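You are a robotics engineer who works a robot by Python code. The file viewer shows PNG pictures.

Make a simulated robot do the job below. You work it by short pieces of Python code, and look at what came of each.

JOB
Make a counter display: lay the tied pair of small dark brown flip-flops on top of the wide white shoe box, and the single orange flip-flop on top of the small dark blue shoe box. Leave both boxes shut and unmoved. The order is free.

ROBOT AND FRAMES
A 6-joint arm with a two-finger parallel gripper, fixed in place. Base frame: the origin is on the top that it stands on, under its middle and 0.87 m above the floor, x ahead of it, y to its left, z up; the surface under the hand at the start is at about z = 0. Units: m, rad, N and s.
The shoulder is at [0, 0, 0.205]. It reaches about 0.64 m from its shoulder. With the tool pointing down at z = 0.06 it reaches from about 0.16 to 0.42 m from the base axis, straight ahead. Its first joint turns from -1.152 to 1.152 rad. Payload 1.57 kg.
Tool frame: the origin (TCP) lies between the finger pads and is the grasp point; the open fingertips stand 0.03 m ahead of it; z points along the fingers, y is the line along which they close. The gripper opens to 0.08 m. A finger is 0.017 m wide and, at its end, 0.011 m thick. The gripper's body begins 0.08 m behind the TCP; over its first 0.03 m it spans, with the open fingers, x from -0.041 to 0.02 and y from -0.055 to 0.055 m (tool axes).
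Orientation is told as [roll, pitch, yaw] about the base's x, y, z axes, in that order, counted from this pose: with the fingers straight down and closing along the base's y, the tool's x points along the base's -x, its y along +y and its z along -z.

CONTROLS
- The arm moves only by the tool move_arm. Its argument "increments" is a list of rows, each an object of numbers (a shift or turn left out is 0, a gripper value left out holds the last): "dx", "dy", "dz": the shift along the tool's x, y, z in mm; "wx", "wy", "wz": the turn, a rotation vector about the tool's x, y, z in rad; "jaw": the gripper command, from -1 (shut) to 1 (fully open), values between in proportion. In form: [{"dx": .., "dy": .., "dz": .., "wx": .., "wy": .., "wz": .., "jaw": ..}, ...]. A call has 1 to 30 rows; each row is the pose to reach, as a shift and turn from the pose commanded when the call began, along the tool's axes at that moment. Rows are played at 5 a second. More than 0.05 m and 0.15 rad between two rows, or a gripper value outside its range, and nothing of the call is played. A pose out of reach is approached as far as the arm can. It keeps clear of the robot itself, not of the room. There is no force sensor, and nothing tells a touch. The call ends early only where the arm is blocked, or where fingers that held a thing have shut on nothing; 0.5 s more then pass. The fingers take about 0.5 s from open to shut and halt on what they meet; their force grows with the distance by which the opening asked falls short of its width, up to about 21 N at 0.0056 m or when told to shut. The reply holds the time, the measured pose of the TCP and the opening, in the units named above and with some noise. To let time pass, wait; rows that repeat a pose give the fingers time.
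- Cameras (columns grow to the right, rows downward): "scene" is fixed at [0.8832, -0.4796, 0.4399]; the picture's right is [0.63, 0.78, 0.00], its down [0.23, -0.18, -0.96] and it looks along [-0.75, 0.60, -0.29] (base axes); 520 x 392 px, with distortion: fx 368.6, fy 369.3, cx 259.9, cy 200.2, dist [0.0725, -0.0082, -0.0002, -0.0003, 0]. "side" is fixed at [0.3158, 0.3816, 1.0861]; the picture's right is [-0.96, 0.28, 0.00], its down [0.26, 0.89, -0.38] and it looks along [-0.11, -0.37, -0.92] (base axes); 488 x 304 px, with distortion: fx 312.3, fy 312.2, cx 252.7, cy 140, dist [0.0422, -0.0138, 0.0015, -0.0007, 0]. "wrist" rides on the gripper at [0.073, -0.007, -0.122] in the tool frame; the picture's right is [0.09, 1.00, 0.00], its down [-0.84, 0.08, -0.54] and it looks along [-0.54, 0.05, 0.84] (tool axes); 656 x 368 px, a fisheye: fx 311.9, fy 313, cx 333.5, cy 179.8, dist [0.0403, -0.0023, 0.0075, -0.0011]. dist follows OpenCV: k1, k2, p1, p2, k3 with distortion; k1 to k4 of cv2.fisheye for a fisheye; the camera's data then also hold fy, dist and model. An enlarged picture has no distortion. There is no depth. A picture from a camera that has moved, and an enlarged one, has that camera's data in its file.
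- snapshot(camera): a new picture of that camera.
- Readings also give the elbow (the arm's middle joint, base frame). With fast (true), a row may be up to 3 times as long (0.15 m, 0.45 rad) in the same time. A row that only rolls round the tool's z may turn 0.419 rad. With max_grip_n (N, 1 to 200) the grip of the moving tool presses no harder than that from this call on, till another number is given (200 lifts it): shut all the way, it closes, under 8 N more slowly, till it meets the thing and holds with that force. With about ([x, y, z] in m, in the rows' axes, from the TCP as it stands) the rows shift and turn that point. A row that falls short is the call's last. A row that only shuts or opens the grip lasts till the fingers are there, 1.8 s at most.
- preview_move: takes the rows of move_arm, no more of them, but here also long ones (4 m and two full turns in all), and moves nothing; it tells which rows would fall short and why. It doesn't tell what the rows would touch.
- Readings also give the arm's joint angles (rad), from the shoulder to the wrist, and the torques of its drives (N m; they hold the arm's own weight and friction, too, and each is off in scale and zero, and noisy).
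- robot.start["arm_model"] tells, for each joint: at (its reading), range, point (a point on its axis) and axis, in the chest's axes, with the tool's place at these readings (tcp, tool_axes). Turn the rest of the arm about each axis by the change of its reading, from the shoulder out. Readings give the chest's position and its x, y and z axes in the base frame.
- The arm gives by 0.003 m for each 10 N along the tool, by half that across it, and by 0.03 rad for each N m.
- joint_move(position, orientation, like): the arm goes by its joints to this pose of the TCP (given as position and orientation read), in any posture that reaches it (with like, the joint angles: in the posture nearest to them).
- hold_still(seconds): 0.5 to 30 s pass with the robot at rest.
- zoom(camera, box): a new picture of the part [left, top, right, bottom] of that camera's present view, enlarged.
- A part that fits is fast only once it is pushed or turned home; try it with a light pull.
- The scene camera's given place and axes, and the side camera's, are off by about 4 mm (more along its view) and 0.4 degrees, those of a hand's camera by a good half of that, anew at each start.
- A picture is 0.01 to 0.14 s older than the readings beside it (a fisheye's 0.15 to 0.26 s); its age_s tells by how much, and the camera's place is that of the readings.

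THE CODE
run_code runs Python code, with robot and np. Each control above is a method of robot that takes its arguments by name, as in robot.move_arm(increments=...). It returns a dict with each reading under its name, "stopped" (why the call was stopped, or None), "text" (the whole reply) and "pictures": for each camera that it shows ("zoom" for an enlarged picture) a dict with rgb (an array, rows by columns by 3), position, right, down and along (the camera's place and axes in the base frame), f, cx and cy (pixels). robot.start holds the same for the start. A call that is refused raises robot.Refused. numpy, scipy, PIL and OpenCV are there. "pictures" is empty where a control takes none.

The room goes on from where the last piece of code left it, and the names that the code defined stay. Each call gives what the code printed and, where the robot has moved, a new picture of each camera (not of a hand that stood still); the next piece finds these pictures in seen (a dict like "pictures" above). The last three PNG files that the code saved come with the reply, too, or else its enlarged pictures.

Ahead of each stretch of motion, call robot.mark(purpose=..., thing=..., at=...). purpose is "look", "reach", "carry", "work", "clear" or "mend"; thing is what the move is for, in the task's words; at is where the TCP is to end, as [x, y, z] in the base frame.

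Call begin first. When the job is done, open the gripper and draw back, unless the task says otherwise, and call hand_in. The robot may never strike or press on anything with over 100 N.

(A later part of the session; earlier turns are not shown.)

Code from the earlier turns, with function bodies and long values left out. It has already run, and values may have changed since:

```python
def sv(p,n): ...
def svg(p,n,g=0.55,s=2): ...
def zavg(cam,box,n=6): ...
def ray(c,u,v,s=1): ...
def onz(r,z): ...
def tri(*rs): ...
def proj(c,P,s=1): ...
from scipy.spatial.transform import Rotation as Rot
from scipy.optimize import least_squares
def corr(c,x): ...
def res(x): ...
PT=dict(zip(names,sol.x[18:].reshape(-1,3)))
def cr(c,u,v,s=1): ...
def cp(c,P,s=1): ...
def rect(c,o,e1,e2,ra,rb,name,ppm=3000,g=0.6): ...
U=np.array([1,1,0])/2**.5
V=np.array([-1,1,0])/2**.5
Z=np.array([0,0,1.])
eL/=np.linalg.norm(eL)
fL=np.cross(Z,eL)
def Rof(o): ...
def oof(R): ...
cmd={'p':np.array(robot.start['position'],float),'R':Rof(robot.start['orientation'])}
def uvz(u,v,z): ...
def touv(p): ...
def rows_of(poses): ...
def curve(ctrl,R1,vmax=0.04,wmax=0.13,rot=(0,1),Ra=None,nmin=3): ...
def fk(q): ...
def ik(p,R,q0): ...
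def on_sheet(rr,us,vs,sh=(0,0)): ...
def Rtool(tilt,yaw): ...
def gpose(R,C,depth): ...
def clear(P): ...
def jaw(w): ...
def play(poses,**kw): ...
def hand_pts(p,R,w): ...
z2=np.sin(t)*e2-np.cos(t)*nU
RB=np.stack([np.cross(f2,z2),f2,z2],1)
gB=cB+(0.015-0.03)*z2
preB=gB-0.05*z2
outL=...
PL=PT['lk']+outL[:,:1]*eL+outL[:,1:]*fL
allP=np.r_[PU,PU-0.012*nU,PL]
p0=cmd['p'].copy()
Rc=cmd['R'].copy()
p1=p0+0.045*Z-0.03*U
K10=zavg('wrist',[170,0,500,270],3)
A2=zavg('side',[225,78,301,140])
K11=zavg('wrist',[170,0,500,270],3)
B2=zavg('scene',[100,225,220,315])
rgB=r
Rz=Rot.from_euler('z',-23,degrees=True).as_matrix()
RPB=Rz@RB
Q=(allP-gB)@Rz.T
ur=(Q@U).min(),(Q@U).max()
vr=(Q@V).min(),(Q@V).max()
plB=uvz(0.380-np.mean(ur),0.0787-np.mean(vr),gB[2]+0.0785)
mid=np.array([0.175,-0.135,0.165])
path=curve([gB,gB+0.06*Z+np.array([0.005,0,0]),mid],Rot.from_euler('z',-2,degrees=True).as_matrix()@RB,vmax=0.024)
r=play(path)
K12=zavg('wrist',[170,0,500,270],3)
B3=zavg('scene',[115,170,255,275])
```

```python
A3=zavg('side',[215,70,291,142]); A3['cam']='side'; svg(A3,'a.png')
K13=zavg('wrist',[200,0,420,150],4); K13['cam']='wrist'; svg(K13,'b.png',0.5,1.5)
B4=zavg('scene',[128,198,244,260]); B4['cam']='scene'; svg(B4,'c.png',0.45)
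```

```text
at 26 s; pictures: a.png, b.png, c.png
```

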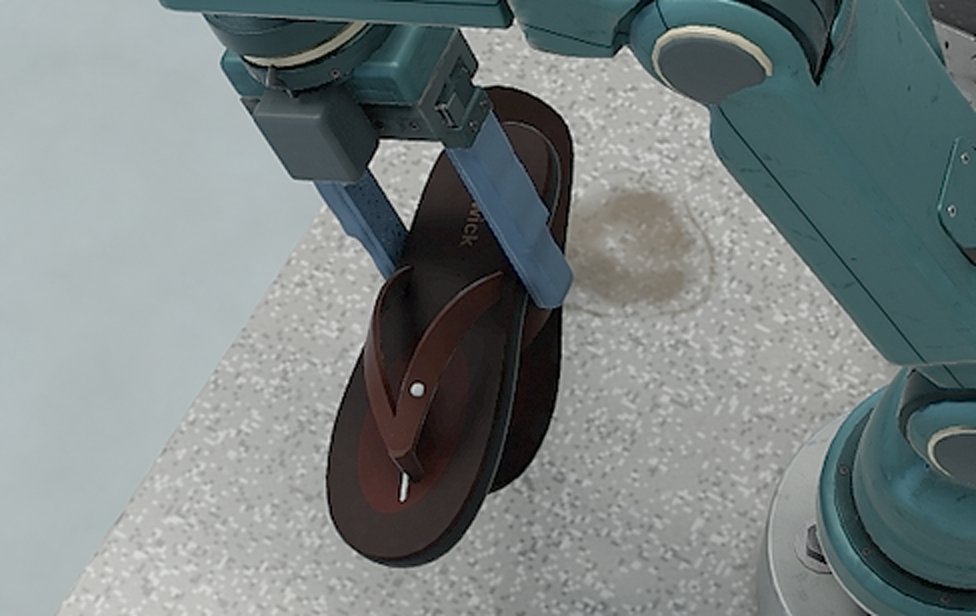

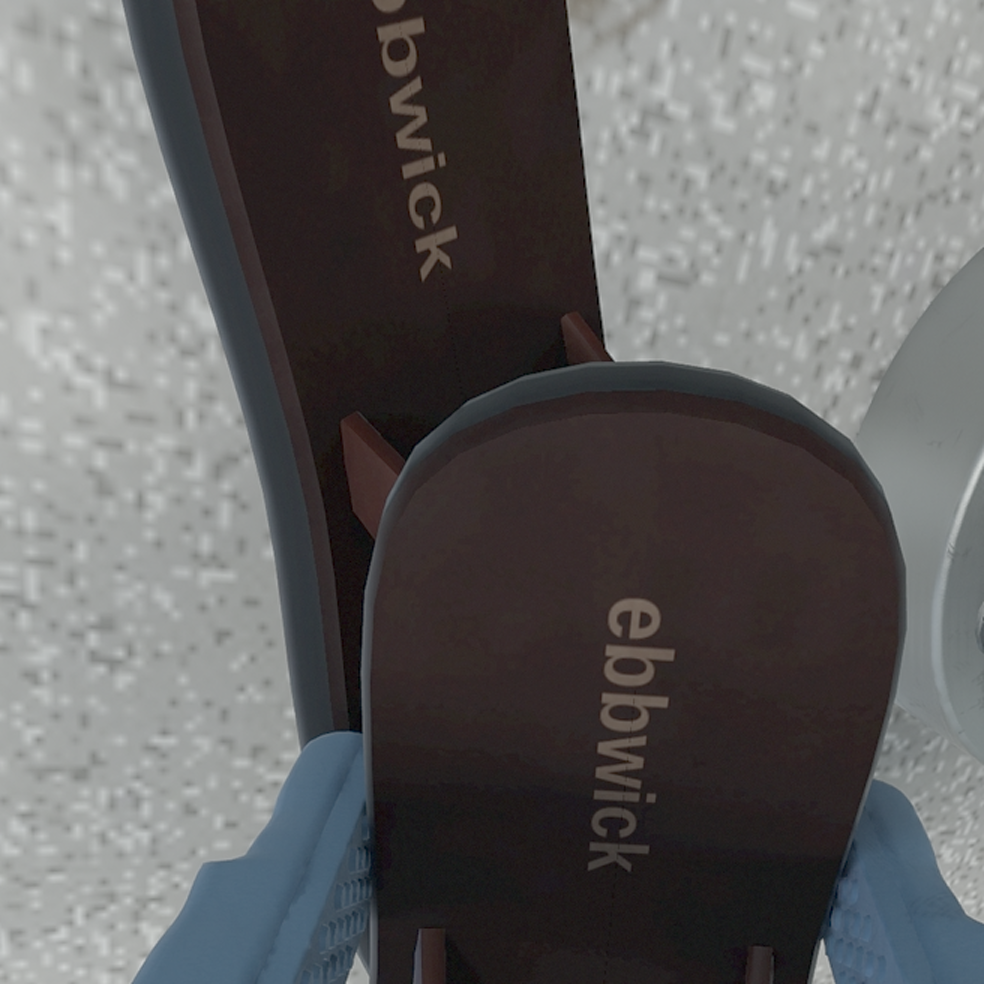

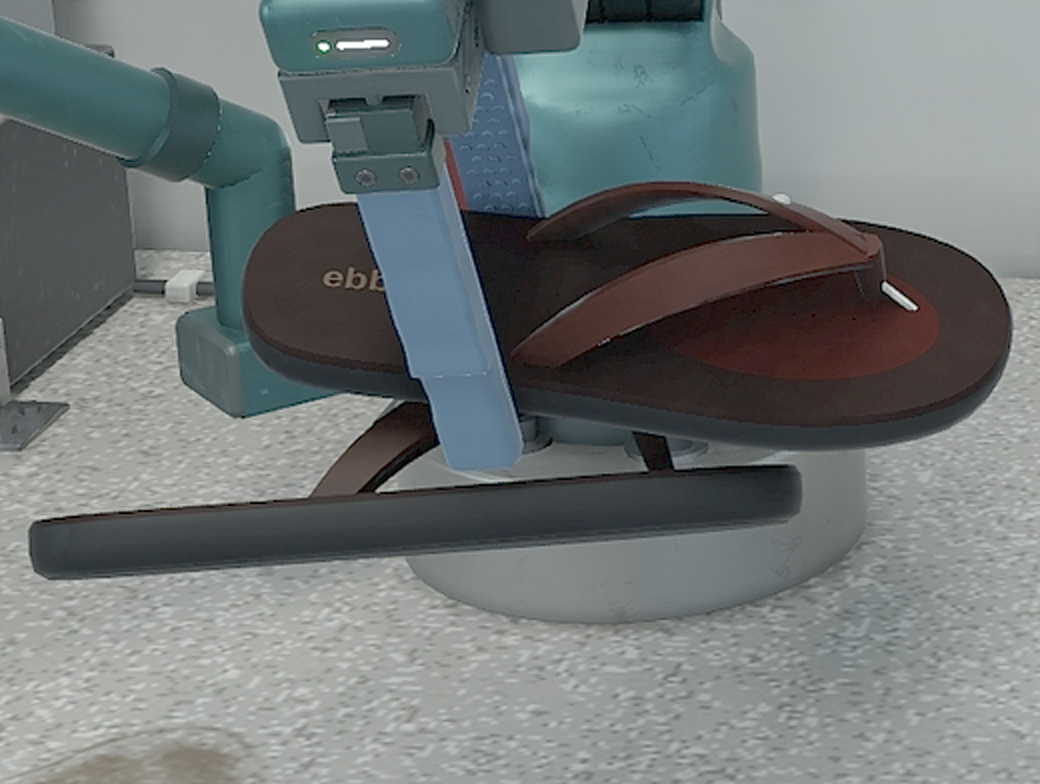

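```python
RL=np.stack([eL,fL,Z],1)
loc={'k':np.array([-0.002,0,0]),'si':np.array([0.012,0.0228,0]),'so':np.array([0.012,-0.0228,0]),'post':np.array([0.1005,-0.009,0])}
ob=[('k',K13,436,262,1.5),('si',K13,571,316,1.5),('so',K13,351,417,1.5),('so',B4,310,499,2),('post',B4,660,471,2)]
def f(x):
    R=Rot.from_rotvec(x[3:]).as_matrix()@RL; out=[]
    for n,c,u,v,s in ob:
        o,d=(ray if c is K13 else cr)(c,u,v,s); out+=list(np.cross(x[:3]+R@loc[n]-o,d))
    for u,v in ((35,520),(795,466)):
        o,d=cr(B4,u,v,2); out.append((o+d*0.85-x[:3])@R[:,2]); out.append(0.1*d@R[:,2])
    return out
s=least_squares(f,np.r_[0.13,-0.17,0.11,0,0,0]); RLn=Rot.from_rotvec(s.x[3:]).as_matrix()@RL
print(s.x,np.abs(s.fun).max(),np.degrees(np.linalg.norm(s.x[3:])));print(RLn)
Pb=s.x[:3]+np.c_[outL,np.full(len(outL),-0.012)]@RLn.T
print(Pb)
Rn=Rof(r['orientation'])@Rof(rgB['orientation']).T
Pb0=(np.c_[PL[:,:2],np.zeros(len(PL))]-rgB['position'])@Rn.T+r['position']
print(Pb-Pb0)
# axis of the relative turn
Rrel=RLn@(Rn@RL).T; p0_=Rn@(PT['lk']-rgB['position'])+r['position']; tt=s.x[:3]-Rrel@p0_
kn=Rn@(PT['knot']-rgB['position'])+r['position']; print('knot moves',Rrel@kn+tt-kn)
cl=Rn@(PT['cle']-rgB['position'])+r['position']; print('cle moves',Rrel@cl+tt-cl)
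ax=Rot.from_matrix(Rrel).as_rotvec(); c0=np.array(r['position']); d=np.linalg.lstsq(np.eye(3)-Rrel,Rrel@c0+tt-c0,rcond=1e-3)[0]; print(ax,d)
```

```text
[ 0.1376 -0.1805  0.102  -0.1772 -0.3581 -0.0612] 0.0021594725710448685 23.162046409270456
[[ 0.389  -0.8549 -0.3431]
 [ 0.9204  0.3453  0.1833]
 [-0.0382 -0.3871  0.9212]]
[[ 0.1207 -0.2324  0.093 ]
 [ 0.1077 -0.2228  0.0862]
 [ 0.1038 -0.2061  0.0814]
 [ 0.1239 -0.1539  0.0785]
 [ 0.1421 -0.0966  0.0739]
 [ 0.1654 -0.0651  0.0763]
 [ 0.1946 -0.0575  0.0857]
 [ 0.2109 -0.0759  0.0954]
 [ 0.2036 -0.1214  0.1018]
 [ 0.1743 -0.1743  0.1014]
 [ 0.1508 -0.2251  0.1027]
 [ 0.1368 -0.2345  0.0994]]
[[ 0.0286 -0.0131 -0.011 ]
 [ 0.03   -0.0134 -0.0178]
 [ 0.0313 -0.0137 -0.0225]
 [ 0.0332 -0.0145 -0.0251]
 [ 0.0356 -0.0153 -0.0294]
 [ 0.036  -0.0157 -0.0268]
 [ 0.0345 -0.0156 -0.0172]
 [ 0.0322 -0.0152 -0.0075]
 [ 0.0299 -0.0144 -0.0014]
 [ 0.0286 -0.0137 -0.0022]
 [ 0.027  -0.013  -0.0011]
 [ 0.0274 -0.0129 -0.0046]]
knot moves [ 0.0044 -0.0016 -0.002 ]
cle moves [ 0.0182 -0.0078 -0.0122]
[-0.1791 -0.3586 -0.0245] [ 0.005  -0.0037  0.0173]
at 26 s; pictures: none, as the robot has not moved
```

```python
Rnow=Rof(r['orientation']); Rto=RPB@Rnow.T
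axP=Rto@ax; Arel=Rto@d; Prel=Rto@(Pb0[4]-c0)
def roll_off(s): return Prel-(Arel+Rot.from_rotvec(axP*s).apply(Prel-Arel))
print([roll_off(s) for s in (1,.5)])
hov=plB+roll_off(1)+0.018*Z
p0=cmd['p'].copy()
path=curve([p0,np.array([0.235,-0.05,0.21]),np.array([0.22,0.16,0.21]),hov+np.array([0,-0.03,0.022]),hov],RPB,vmax=0.032)
q=np.array(r['joint angles'])
for p,R in path:
    q,e=ik(p,R,q); Pq=(Pb-c0)@(R@Rnow.T).T+p
    print(p,q,round(e,4),clear(Pq),round(np.hypot(Pq[:,0],Pq[:,1]).min(),3))
pv=robot.preview_move(increments=rows_of(path))['text']; print(pv)
assert 'every row' in pv
r=play(path)
K14=zavg('wrist',[170,0,500,270],3); K14['cam']='wrist'; svg(K14,'a.png',0.6,1.5)
B5=zavg('scene',[275,165,395,255]); B5['cam']='scene'; svg(B5,'b.png',0.7)
F2=zavg('side',[215,180,345,304]); F2['cam']='side'; svg(F2,'c.png',0.7)
```

```text
[array([-0.0276,  0.027 ,  0.0291]), array([-0.0129,  0.0123,  0.0165])]
[ 0.1775 -0.1314  0.1669] [ 0.5584  0.4571  0.      1.4147  0.1082  1.7118 -1.4752] 0.0 ({'blue': 319.6, 'white': 213.6}, 75.8) 0.172
[ 0.1838 -0.1204  0.1717] [ 0.5209  0.4441  0.      1.406   0.1291  1.7279 -1.4265] 0.0 ({'blue': 307.2, 'white': 203.3}, 80.6) 0.172
[ 0.192  -0.1019  0.1782] [ 0.4605  0.4191  0.      1.4056  0.1621  1.7424 -1.3486] 0.0 ({'blue': 288.2, 'white': 186.6}, 87.1) 0.172
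[ 0.1999 -0.0769  0.1849] [ 0.381   0.3828  0.      1.4195  0.2038  1.7466 -1.2472] 0.0 ({'blue': 264.9, 'white': 164.8}, 93.8) 0.173
[ 0.2063 -0.0476  0.1907] [ 0.2876  0.3409  0.      1.4441  0.2496  1.7378 -1.1306] 0.0 ({'blue': 239.9, 'white': 138.8}, 99.6) 0.167
[ 0.2106 -0.0167  0.1954] [ 0.1868  0.3008  0.      1.4708  0.2946  1.7179 -1.0077] 0.0 ({'blue': 215.8, 'white': 110.2}, 104.3) 0.156
[0.2133 0.0146 0.1989] [ 0.0817  0.2668  0.      1.4933  0.3363  1.6893 -0.8824] 0.0 ({'blue': 194.5, 'white': 82.8}, 107.8) 0.143
[0.2146 0.046  0.2015] [-0.0271  0.2413  0.      1.5084  0.3735  1.6537 -0.7555] 0.0 ({'blue': 176.9, 'white': 58.9}, 110.4) 0.135
[0.2149 0.0775 0.2035] [-0.1385  0.2258  0.      1.5138  0.4049  1.6122 -0.6279] 0.0 ({'blue': 163.8, 'white': 43.7}, 112.4) 0.134
[0.2143 0.109  0.2047] [-0.2509  0.2218  0.      1.508   0.4296  1.5664 -0.5007] 0.0 ({'blue': 153.4, 'white': 35.5}, 113.6) 0.137
[0.2129 0.1405 0.2054] [-0.3624  0.23    0.      1.4899  0.447   1.5184 -0.375 ] 0.0 ({'blue': 149.0, 'white': 35.3}, 114.3) 0.146
[0.2108 0.172  0.2055] [-0.471   0.2509  0.      1.4584  0.4566  1.4705 -0.2518] 0.0 ({'blue': 151.1, 'white': 35.4}, 114.4) 0.162
[0.2082 0.2034 0.2049] [-0.5748  0.2847  0.      1.4126  0.4588  1.4251 -0.1317] 0.0 ({'blue': 159.4, 'white': 34.8}, 113.8) 0.18
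[0.2051 0.2348 0.2036] [-0.6724  0.3313  0.      1.3517  0.4541  1.3846 -0.0154] 0.0 ({'blue': 172.7, 'white': 33.5}, 112.5) 0.201
[0.2018 0.265  0.2013] [-0.7597  0.3889  0.      1.2776  0.4437  1.3517  0.0932] 0.0 ({'blue': 188.2, 'white': 31.2}, 110.2) 0.224
[0.1987 0.2915 0.1979] [-0.8304  0.4505  0.      1.1997  0.4307  1.3279  0.185 ] 0.0 ({'blue': 200.7, 'white': 27.8}, 106.8) 0.246
[0.1964 0.312  0.1935] [-0.8805  0.5061  0.      1.133   0.419   1.3107  0.2519] 0.0 ({'blue': 211.5, 'white': 23.4}, 102.4) 0.264
[0.1954 0.3244 0.1888] [-0.9083  0.5448  0.      1.0932  0.4119  1.2964  0.2884] 0.0 ({'blue': 217.9, 'white': 18.7}, 97.7) 0.274
[0.1953 0.3282 0.1864] [-0.9162  0.558   0.      1.083   0.4101  1.2891  0.2979] 0.0 ({'blue': 219.7, 'white': 16.3}, 95.3) 0.278
every row is in reach
time: 30.3
position: [0.1961, 0.3285, 0.1857]
orientation: [0.452, -0.063, 0.529]
width: 0.058
joint angles: [-0.915, 0.555, 0.0, 1.086, 0.41, 1.288, 0.298]
joint torques: [-0.76, -6.88, -0.02, -2.62, -0.01, -0.29, 0.0]
elbow: [0.086, 0.1113, 0.388]
joints allow a turn about the tool's z of: [2.618, -3.316]
chest position: [-0.0003, -0.0013, 0.2054]
chest axes: [[1.0, 0.0, 0.0], [0.0, 1.0, 0.0], [0.0, 0.0, 1.0]]
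err mm [ 0.7856  0.2843 -0.7431] rot [ 0.0015 -0.0004 -0.0018] stopped None
at 30 s; pictures: scene, wrist, side, a.png, b.png, c.png
```

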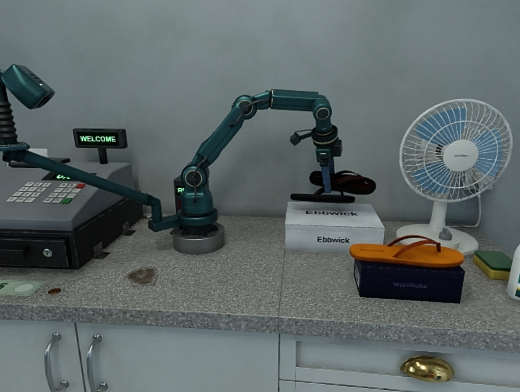

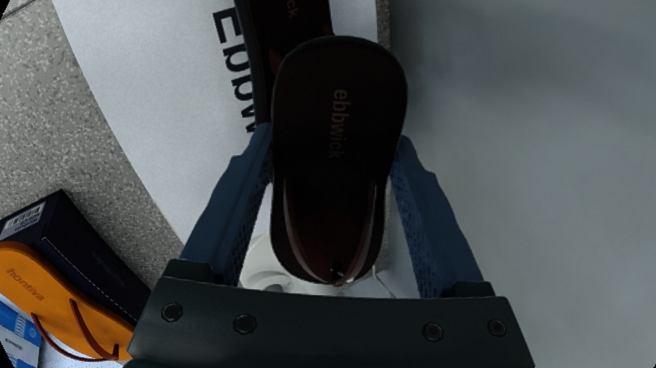

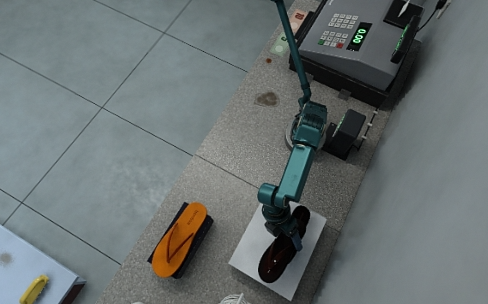

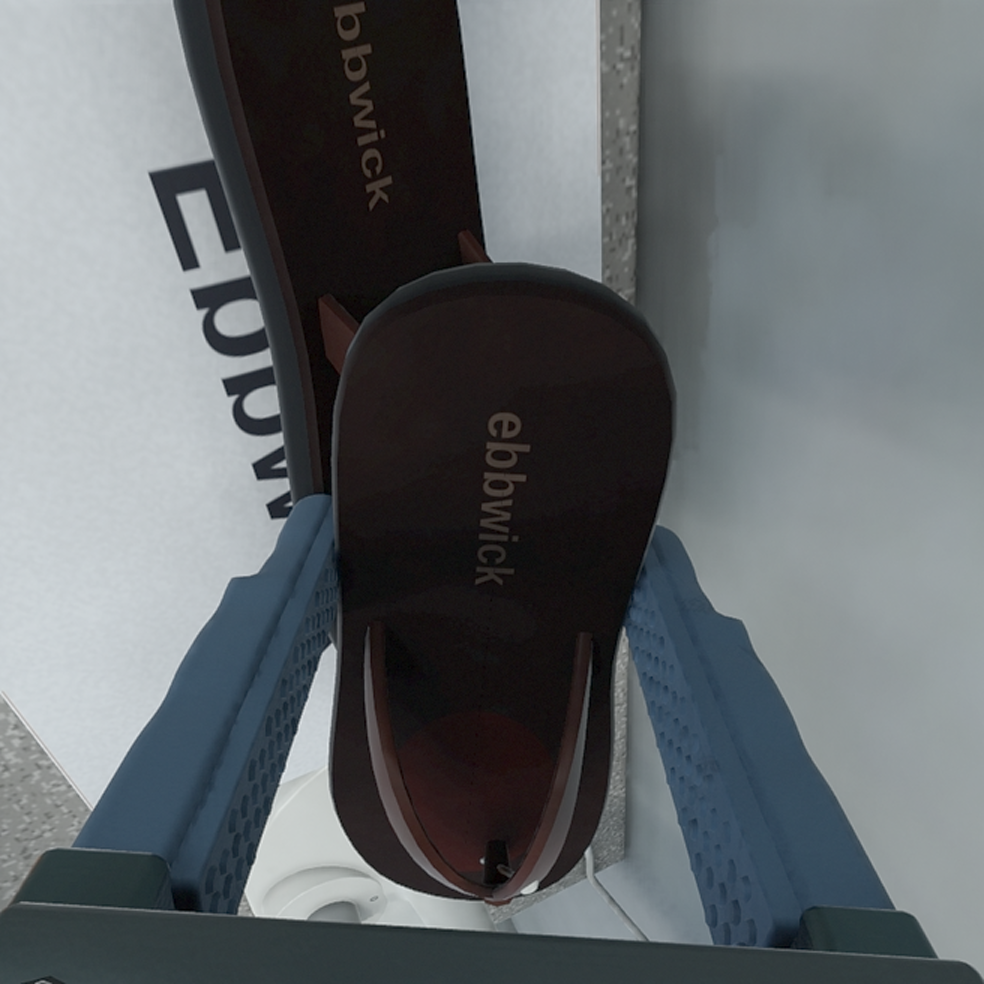

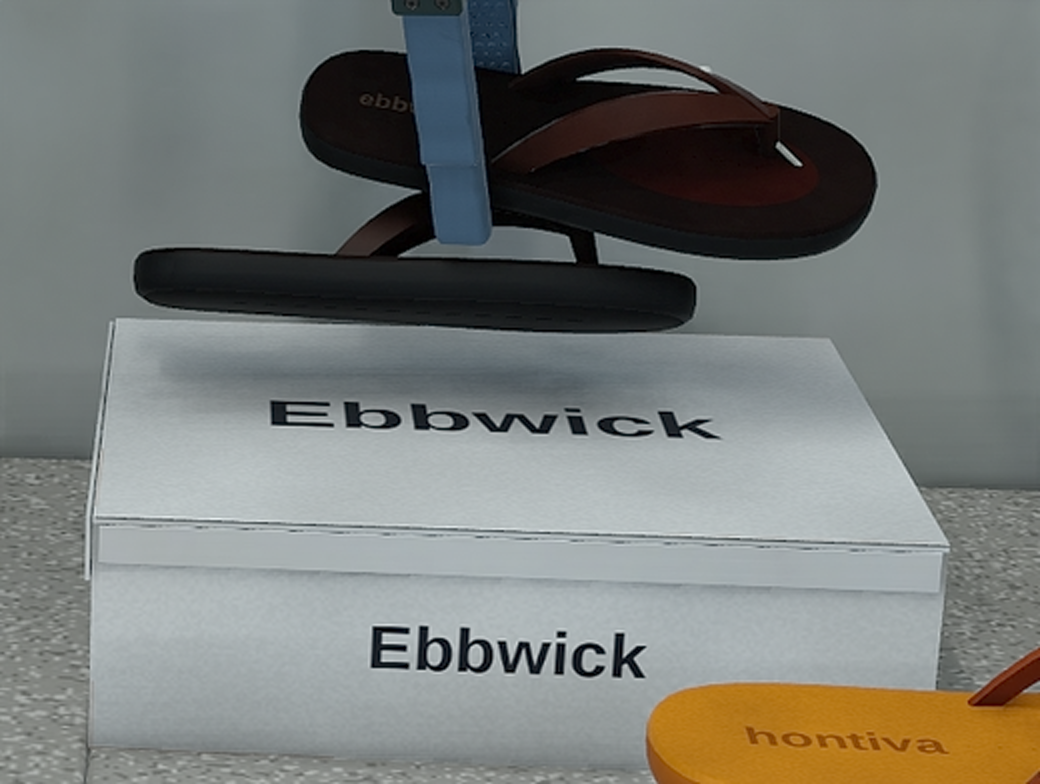

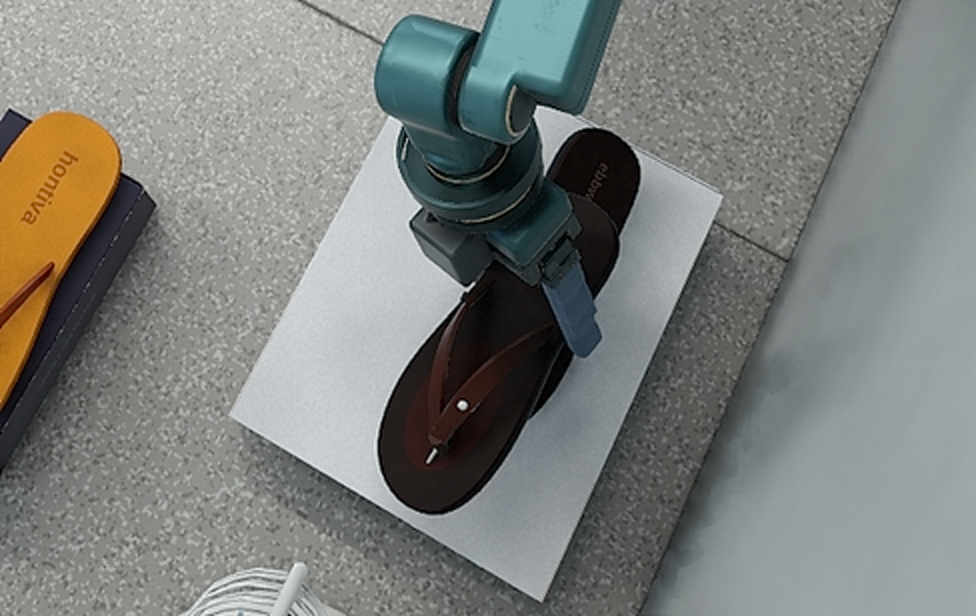

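```python
td=plB+roll_off(1)
pts=[td+0.013*Z,td+0.006*Z]+[plB+roll_off(s) for s in (0.98,0.82,0.64,0.46,0.29,0.15,0.05,0)]
r=play([(p,RPB) for p in pts])
K15=zavg('wrist',[170,0,500,270],3); K15['cam']='wrist'; svg(K15,'a.png',0.6,1.5)
B6=zavg('scene',[275,165,395,255]); B6['cam']='scene'; svg(B6,'b.png',0.6)
F3=zavg('side',[215,180,345,304]); F3['cam']='side'; svg(F3,'c.png',0.7)
```

```text
time: 32.7
position: [0.223, 0.301, 0.1417]
orientation: [0.452, -0.063, 0.527]
width: 0.058
joint angles: [-0.798, 0.593, 0.0, 1.246, 0.461, 1.155, 0.098]
joint torques: [-0.25, -3.74, -0.01, -1.49, -0.14, -0.18, -0.14]
elbow: [0.1017, 0.1044, 0.3807]
joints allow a turn about the tool's z of: [2.793, -2.967]
chest position: [-0.0003, -0.0013, 0.2054]
chest axes: [[1.0, 0.0, 0.0], [0.0, 1.0, 0.0], [0.0, 0.0, 1.0]]
err mm [ 0.0887 -0.2071  2.3865] rot [ 0.0015 -0.0004 -0.0038] stopped None
at 33 s; pictures: scene, wrist, side, a.png, b.png, c.png
```

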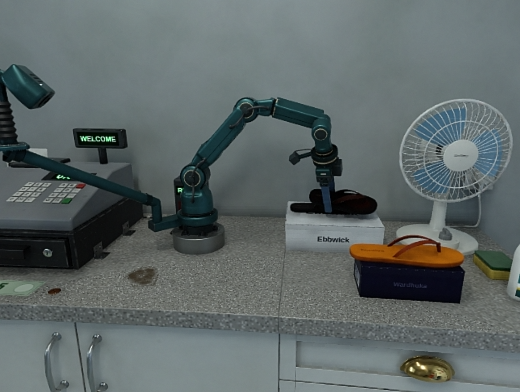

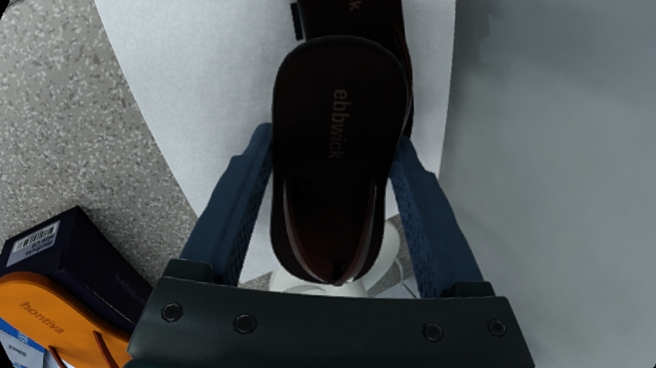

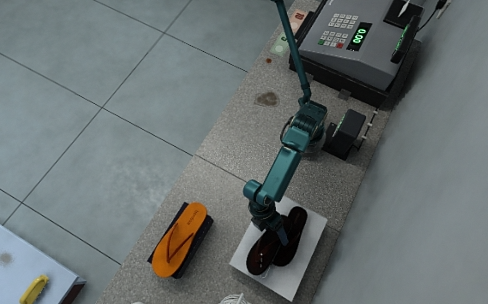

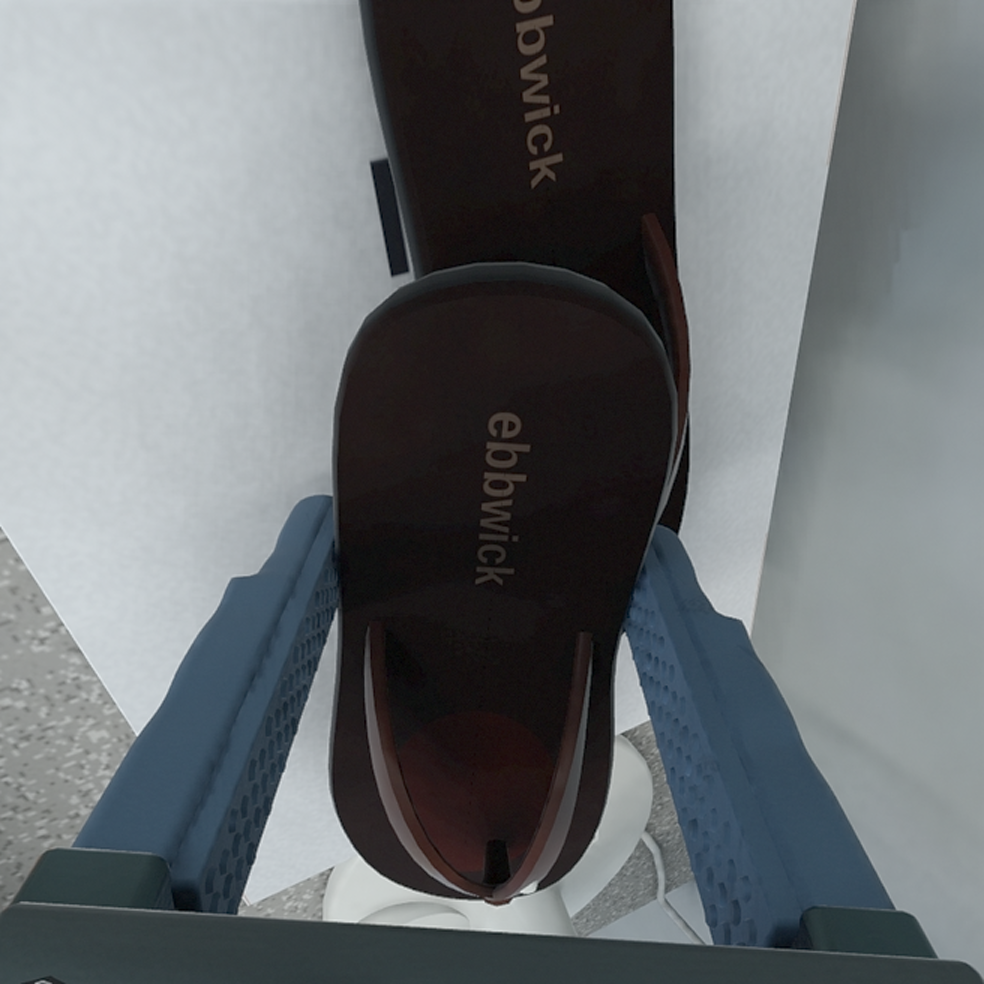

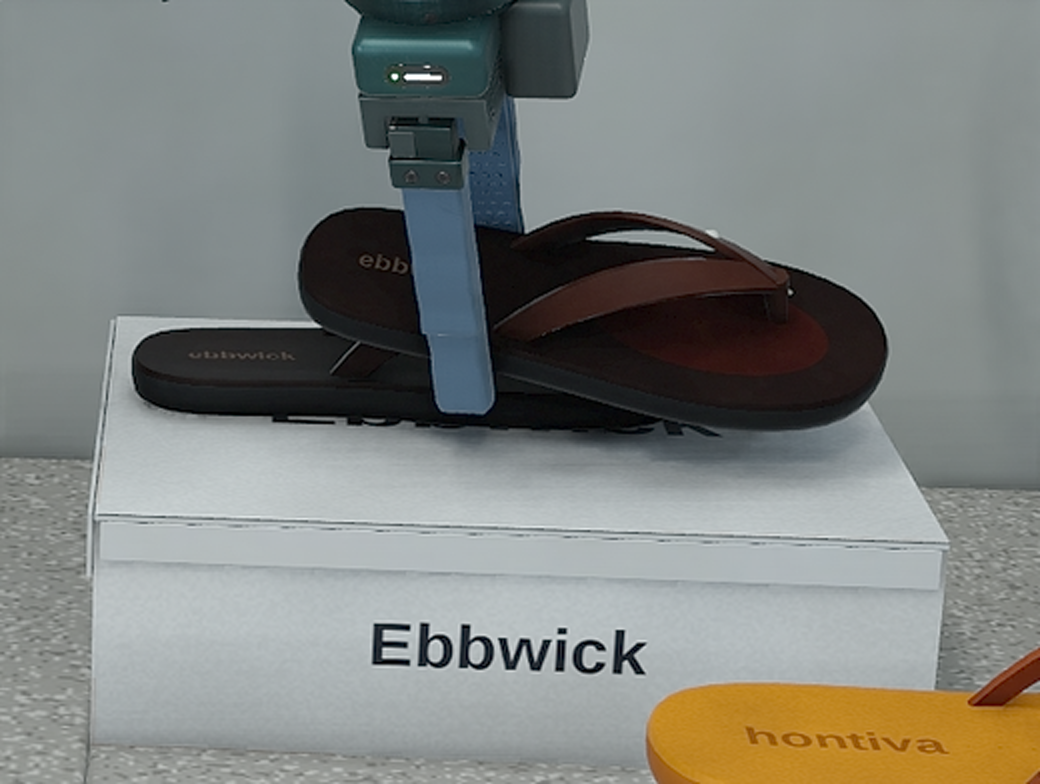

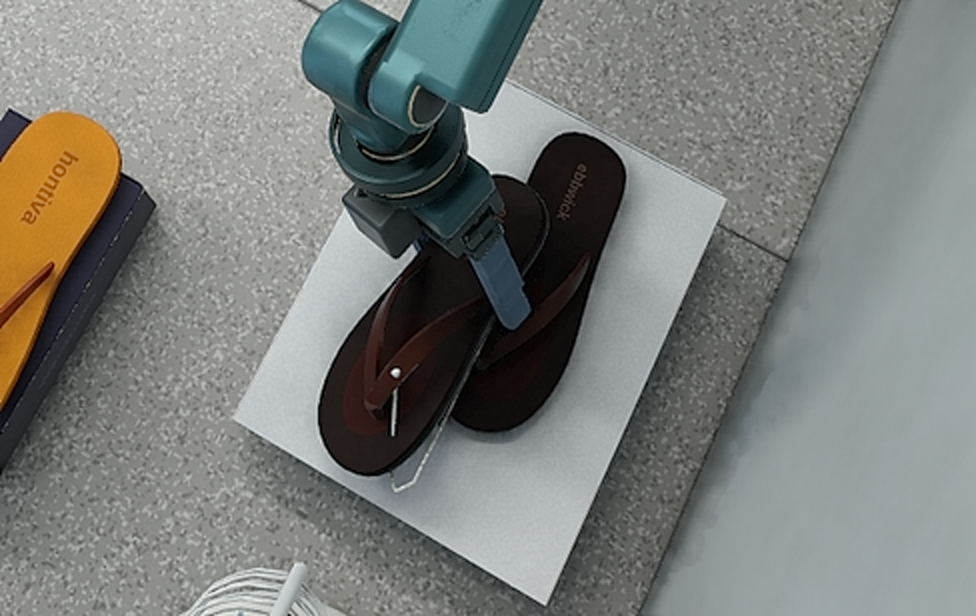

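```python
p0=cmd['p'].copy(); zt=RPB[:,2]; p1=p0-0.085*zt+0.02*Z-0.05*U
path=curve([p0,p0-0.07*zt,p1],RPB,vmax=0.03)
poses=[(p0,RPB,jaw(0.066)),(p0,RPB,1)][1:]+[(p,R,1) for p,R in path]
pv=robot.preview_move(increments=rows_of(poses))['text']; print(pv, ik(p1,RPB,r['joint angles']))
assert 'every row' in pv
robot.mark(purpose='clear',thing='tied pair of small dark brown flip-flops',at=p1.tolist())
r=play(poses)
E9=zavg('scene',[275,165,475,310]); E9['cam']='scene'; svg(E9,'a.png',0.65)
F4=zavg('side',[215,180,345,304]); F4['cam']='side'; svg(F4,'b.png',0.7)
D9=zavg('side',[140,195,255,290]); D9['cam']='side'; svg(D9,'c.png',0.7)
```

```text
every row is in reach (array([-0.6763,  0.276 ,  0.    ,  1.2696,  0.4391,  1.475 ,  0.1154]), np.float64(2.3449024453718757e-07))
time: 34.8
position: [0.2027, 0.231, 0.2351]
orientation: [0.451, -0.065, 0.525]
width: 0.0795
joint angles: [-0.675, 0.272, 0.0, 1.278, 0.44, 1.468, 0.117]
joint torques: [-0.22, -4.42, 0.01, -2.78, -0.01, -0.02, 0.0]
elbow: [0.0648, 0.052, 0.4139]
joints allow a turn about the tool's z of: [2.793, -2.967]
chest position: [-0.0003, -0.0013, 0.2054]
chest axes: [[1.0, 0.0, 0.0], [0.0, 1.0, 0.0], [0.0, 0.0, 1.0]]
err mm [ 0.4694 -0.5125 -0.571 ] rot [ 0.0017 -0.0027 -0.0058] stopped None
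at 35 s; pictures: scene, wrist, side, a.png, b.png, c.png
```

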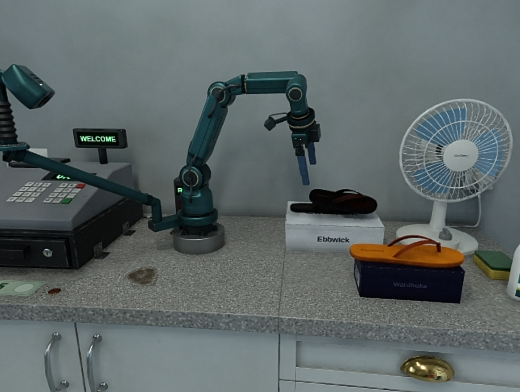

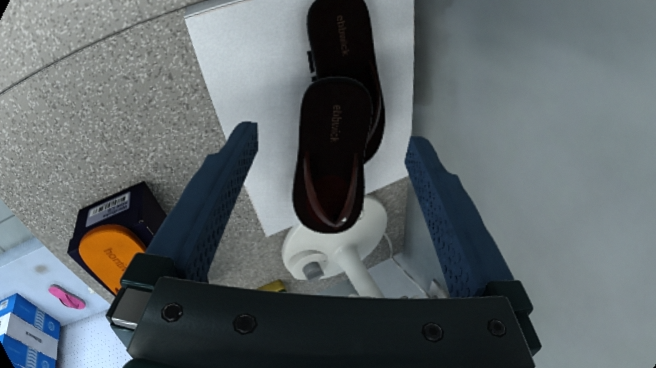

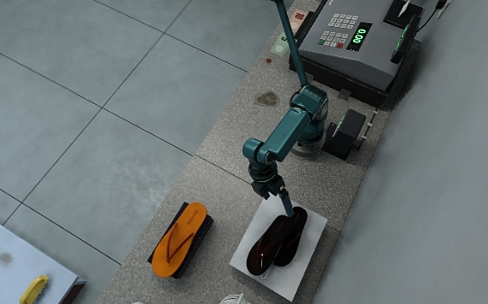

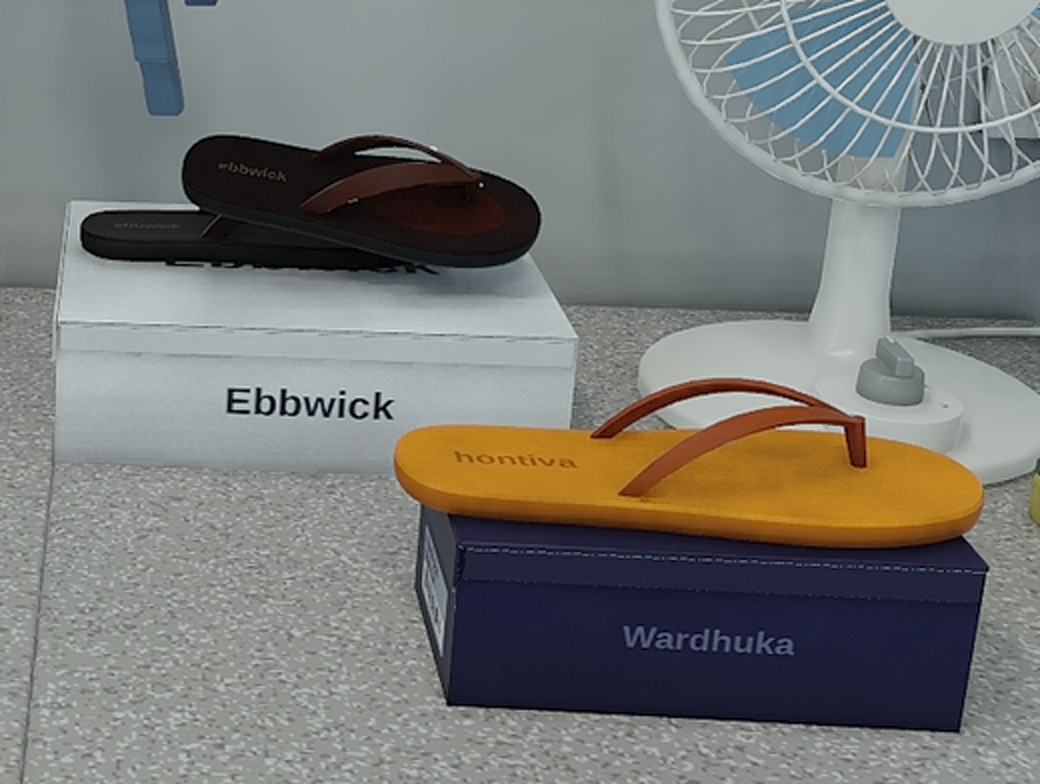

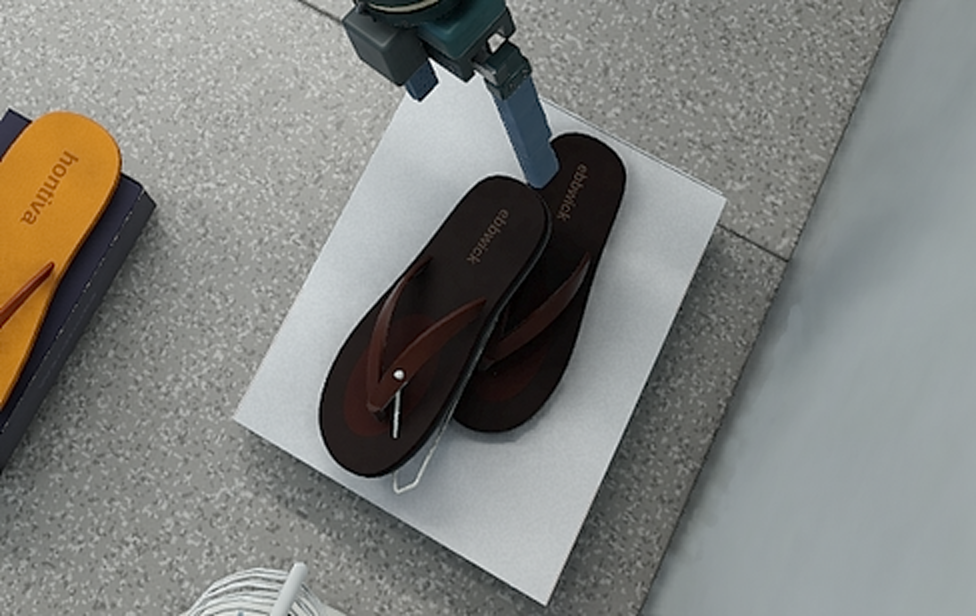

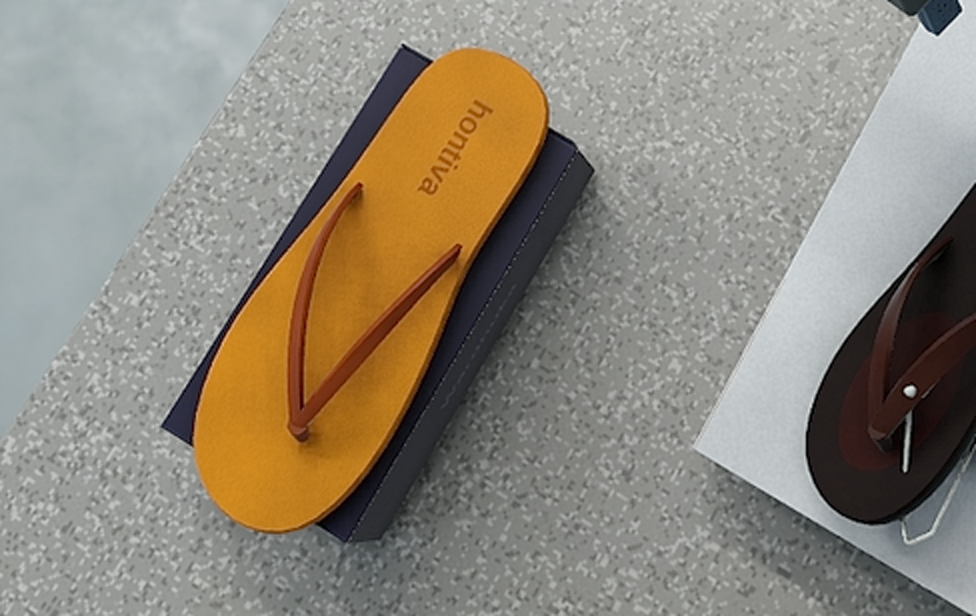

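Request:
hand_in()

```text
Handed in.
```

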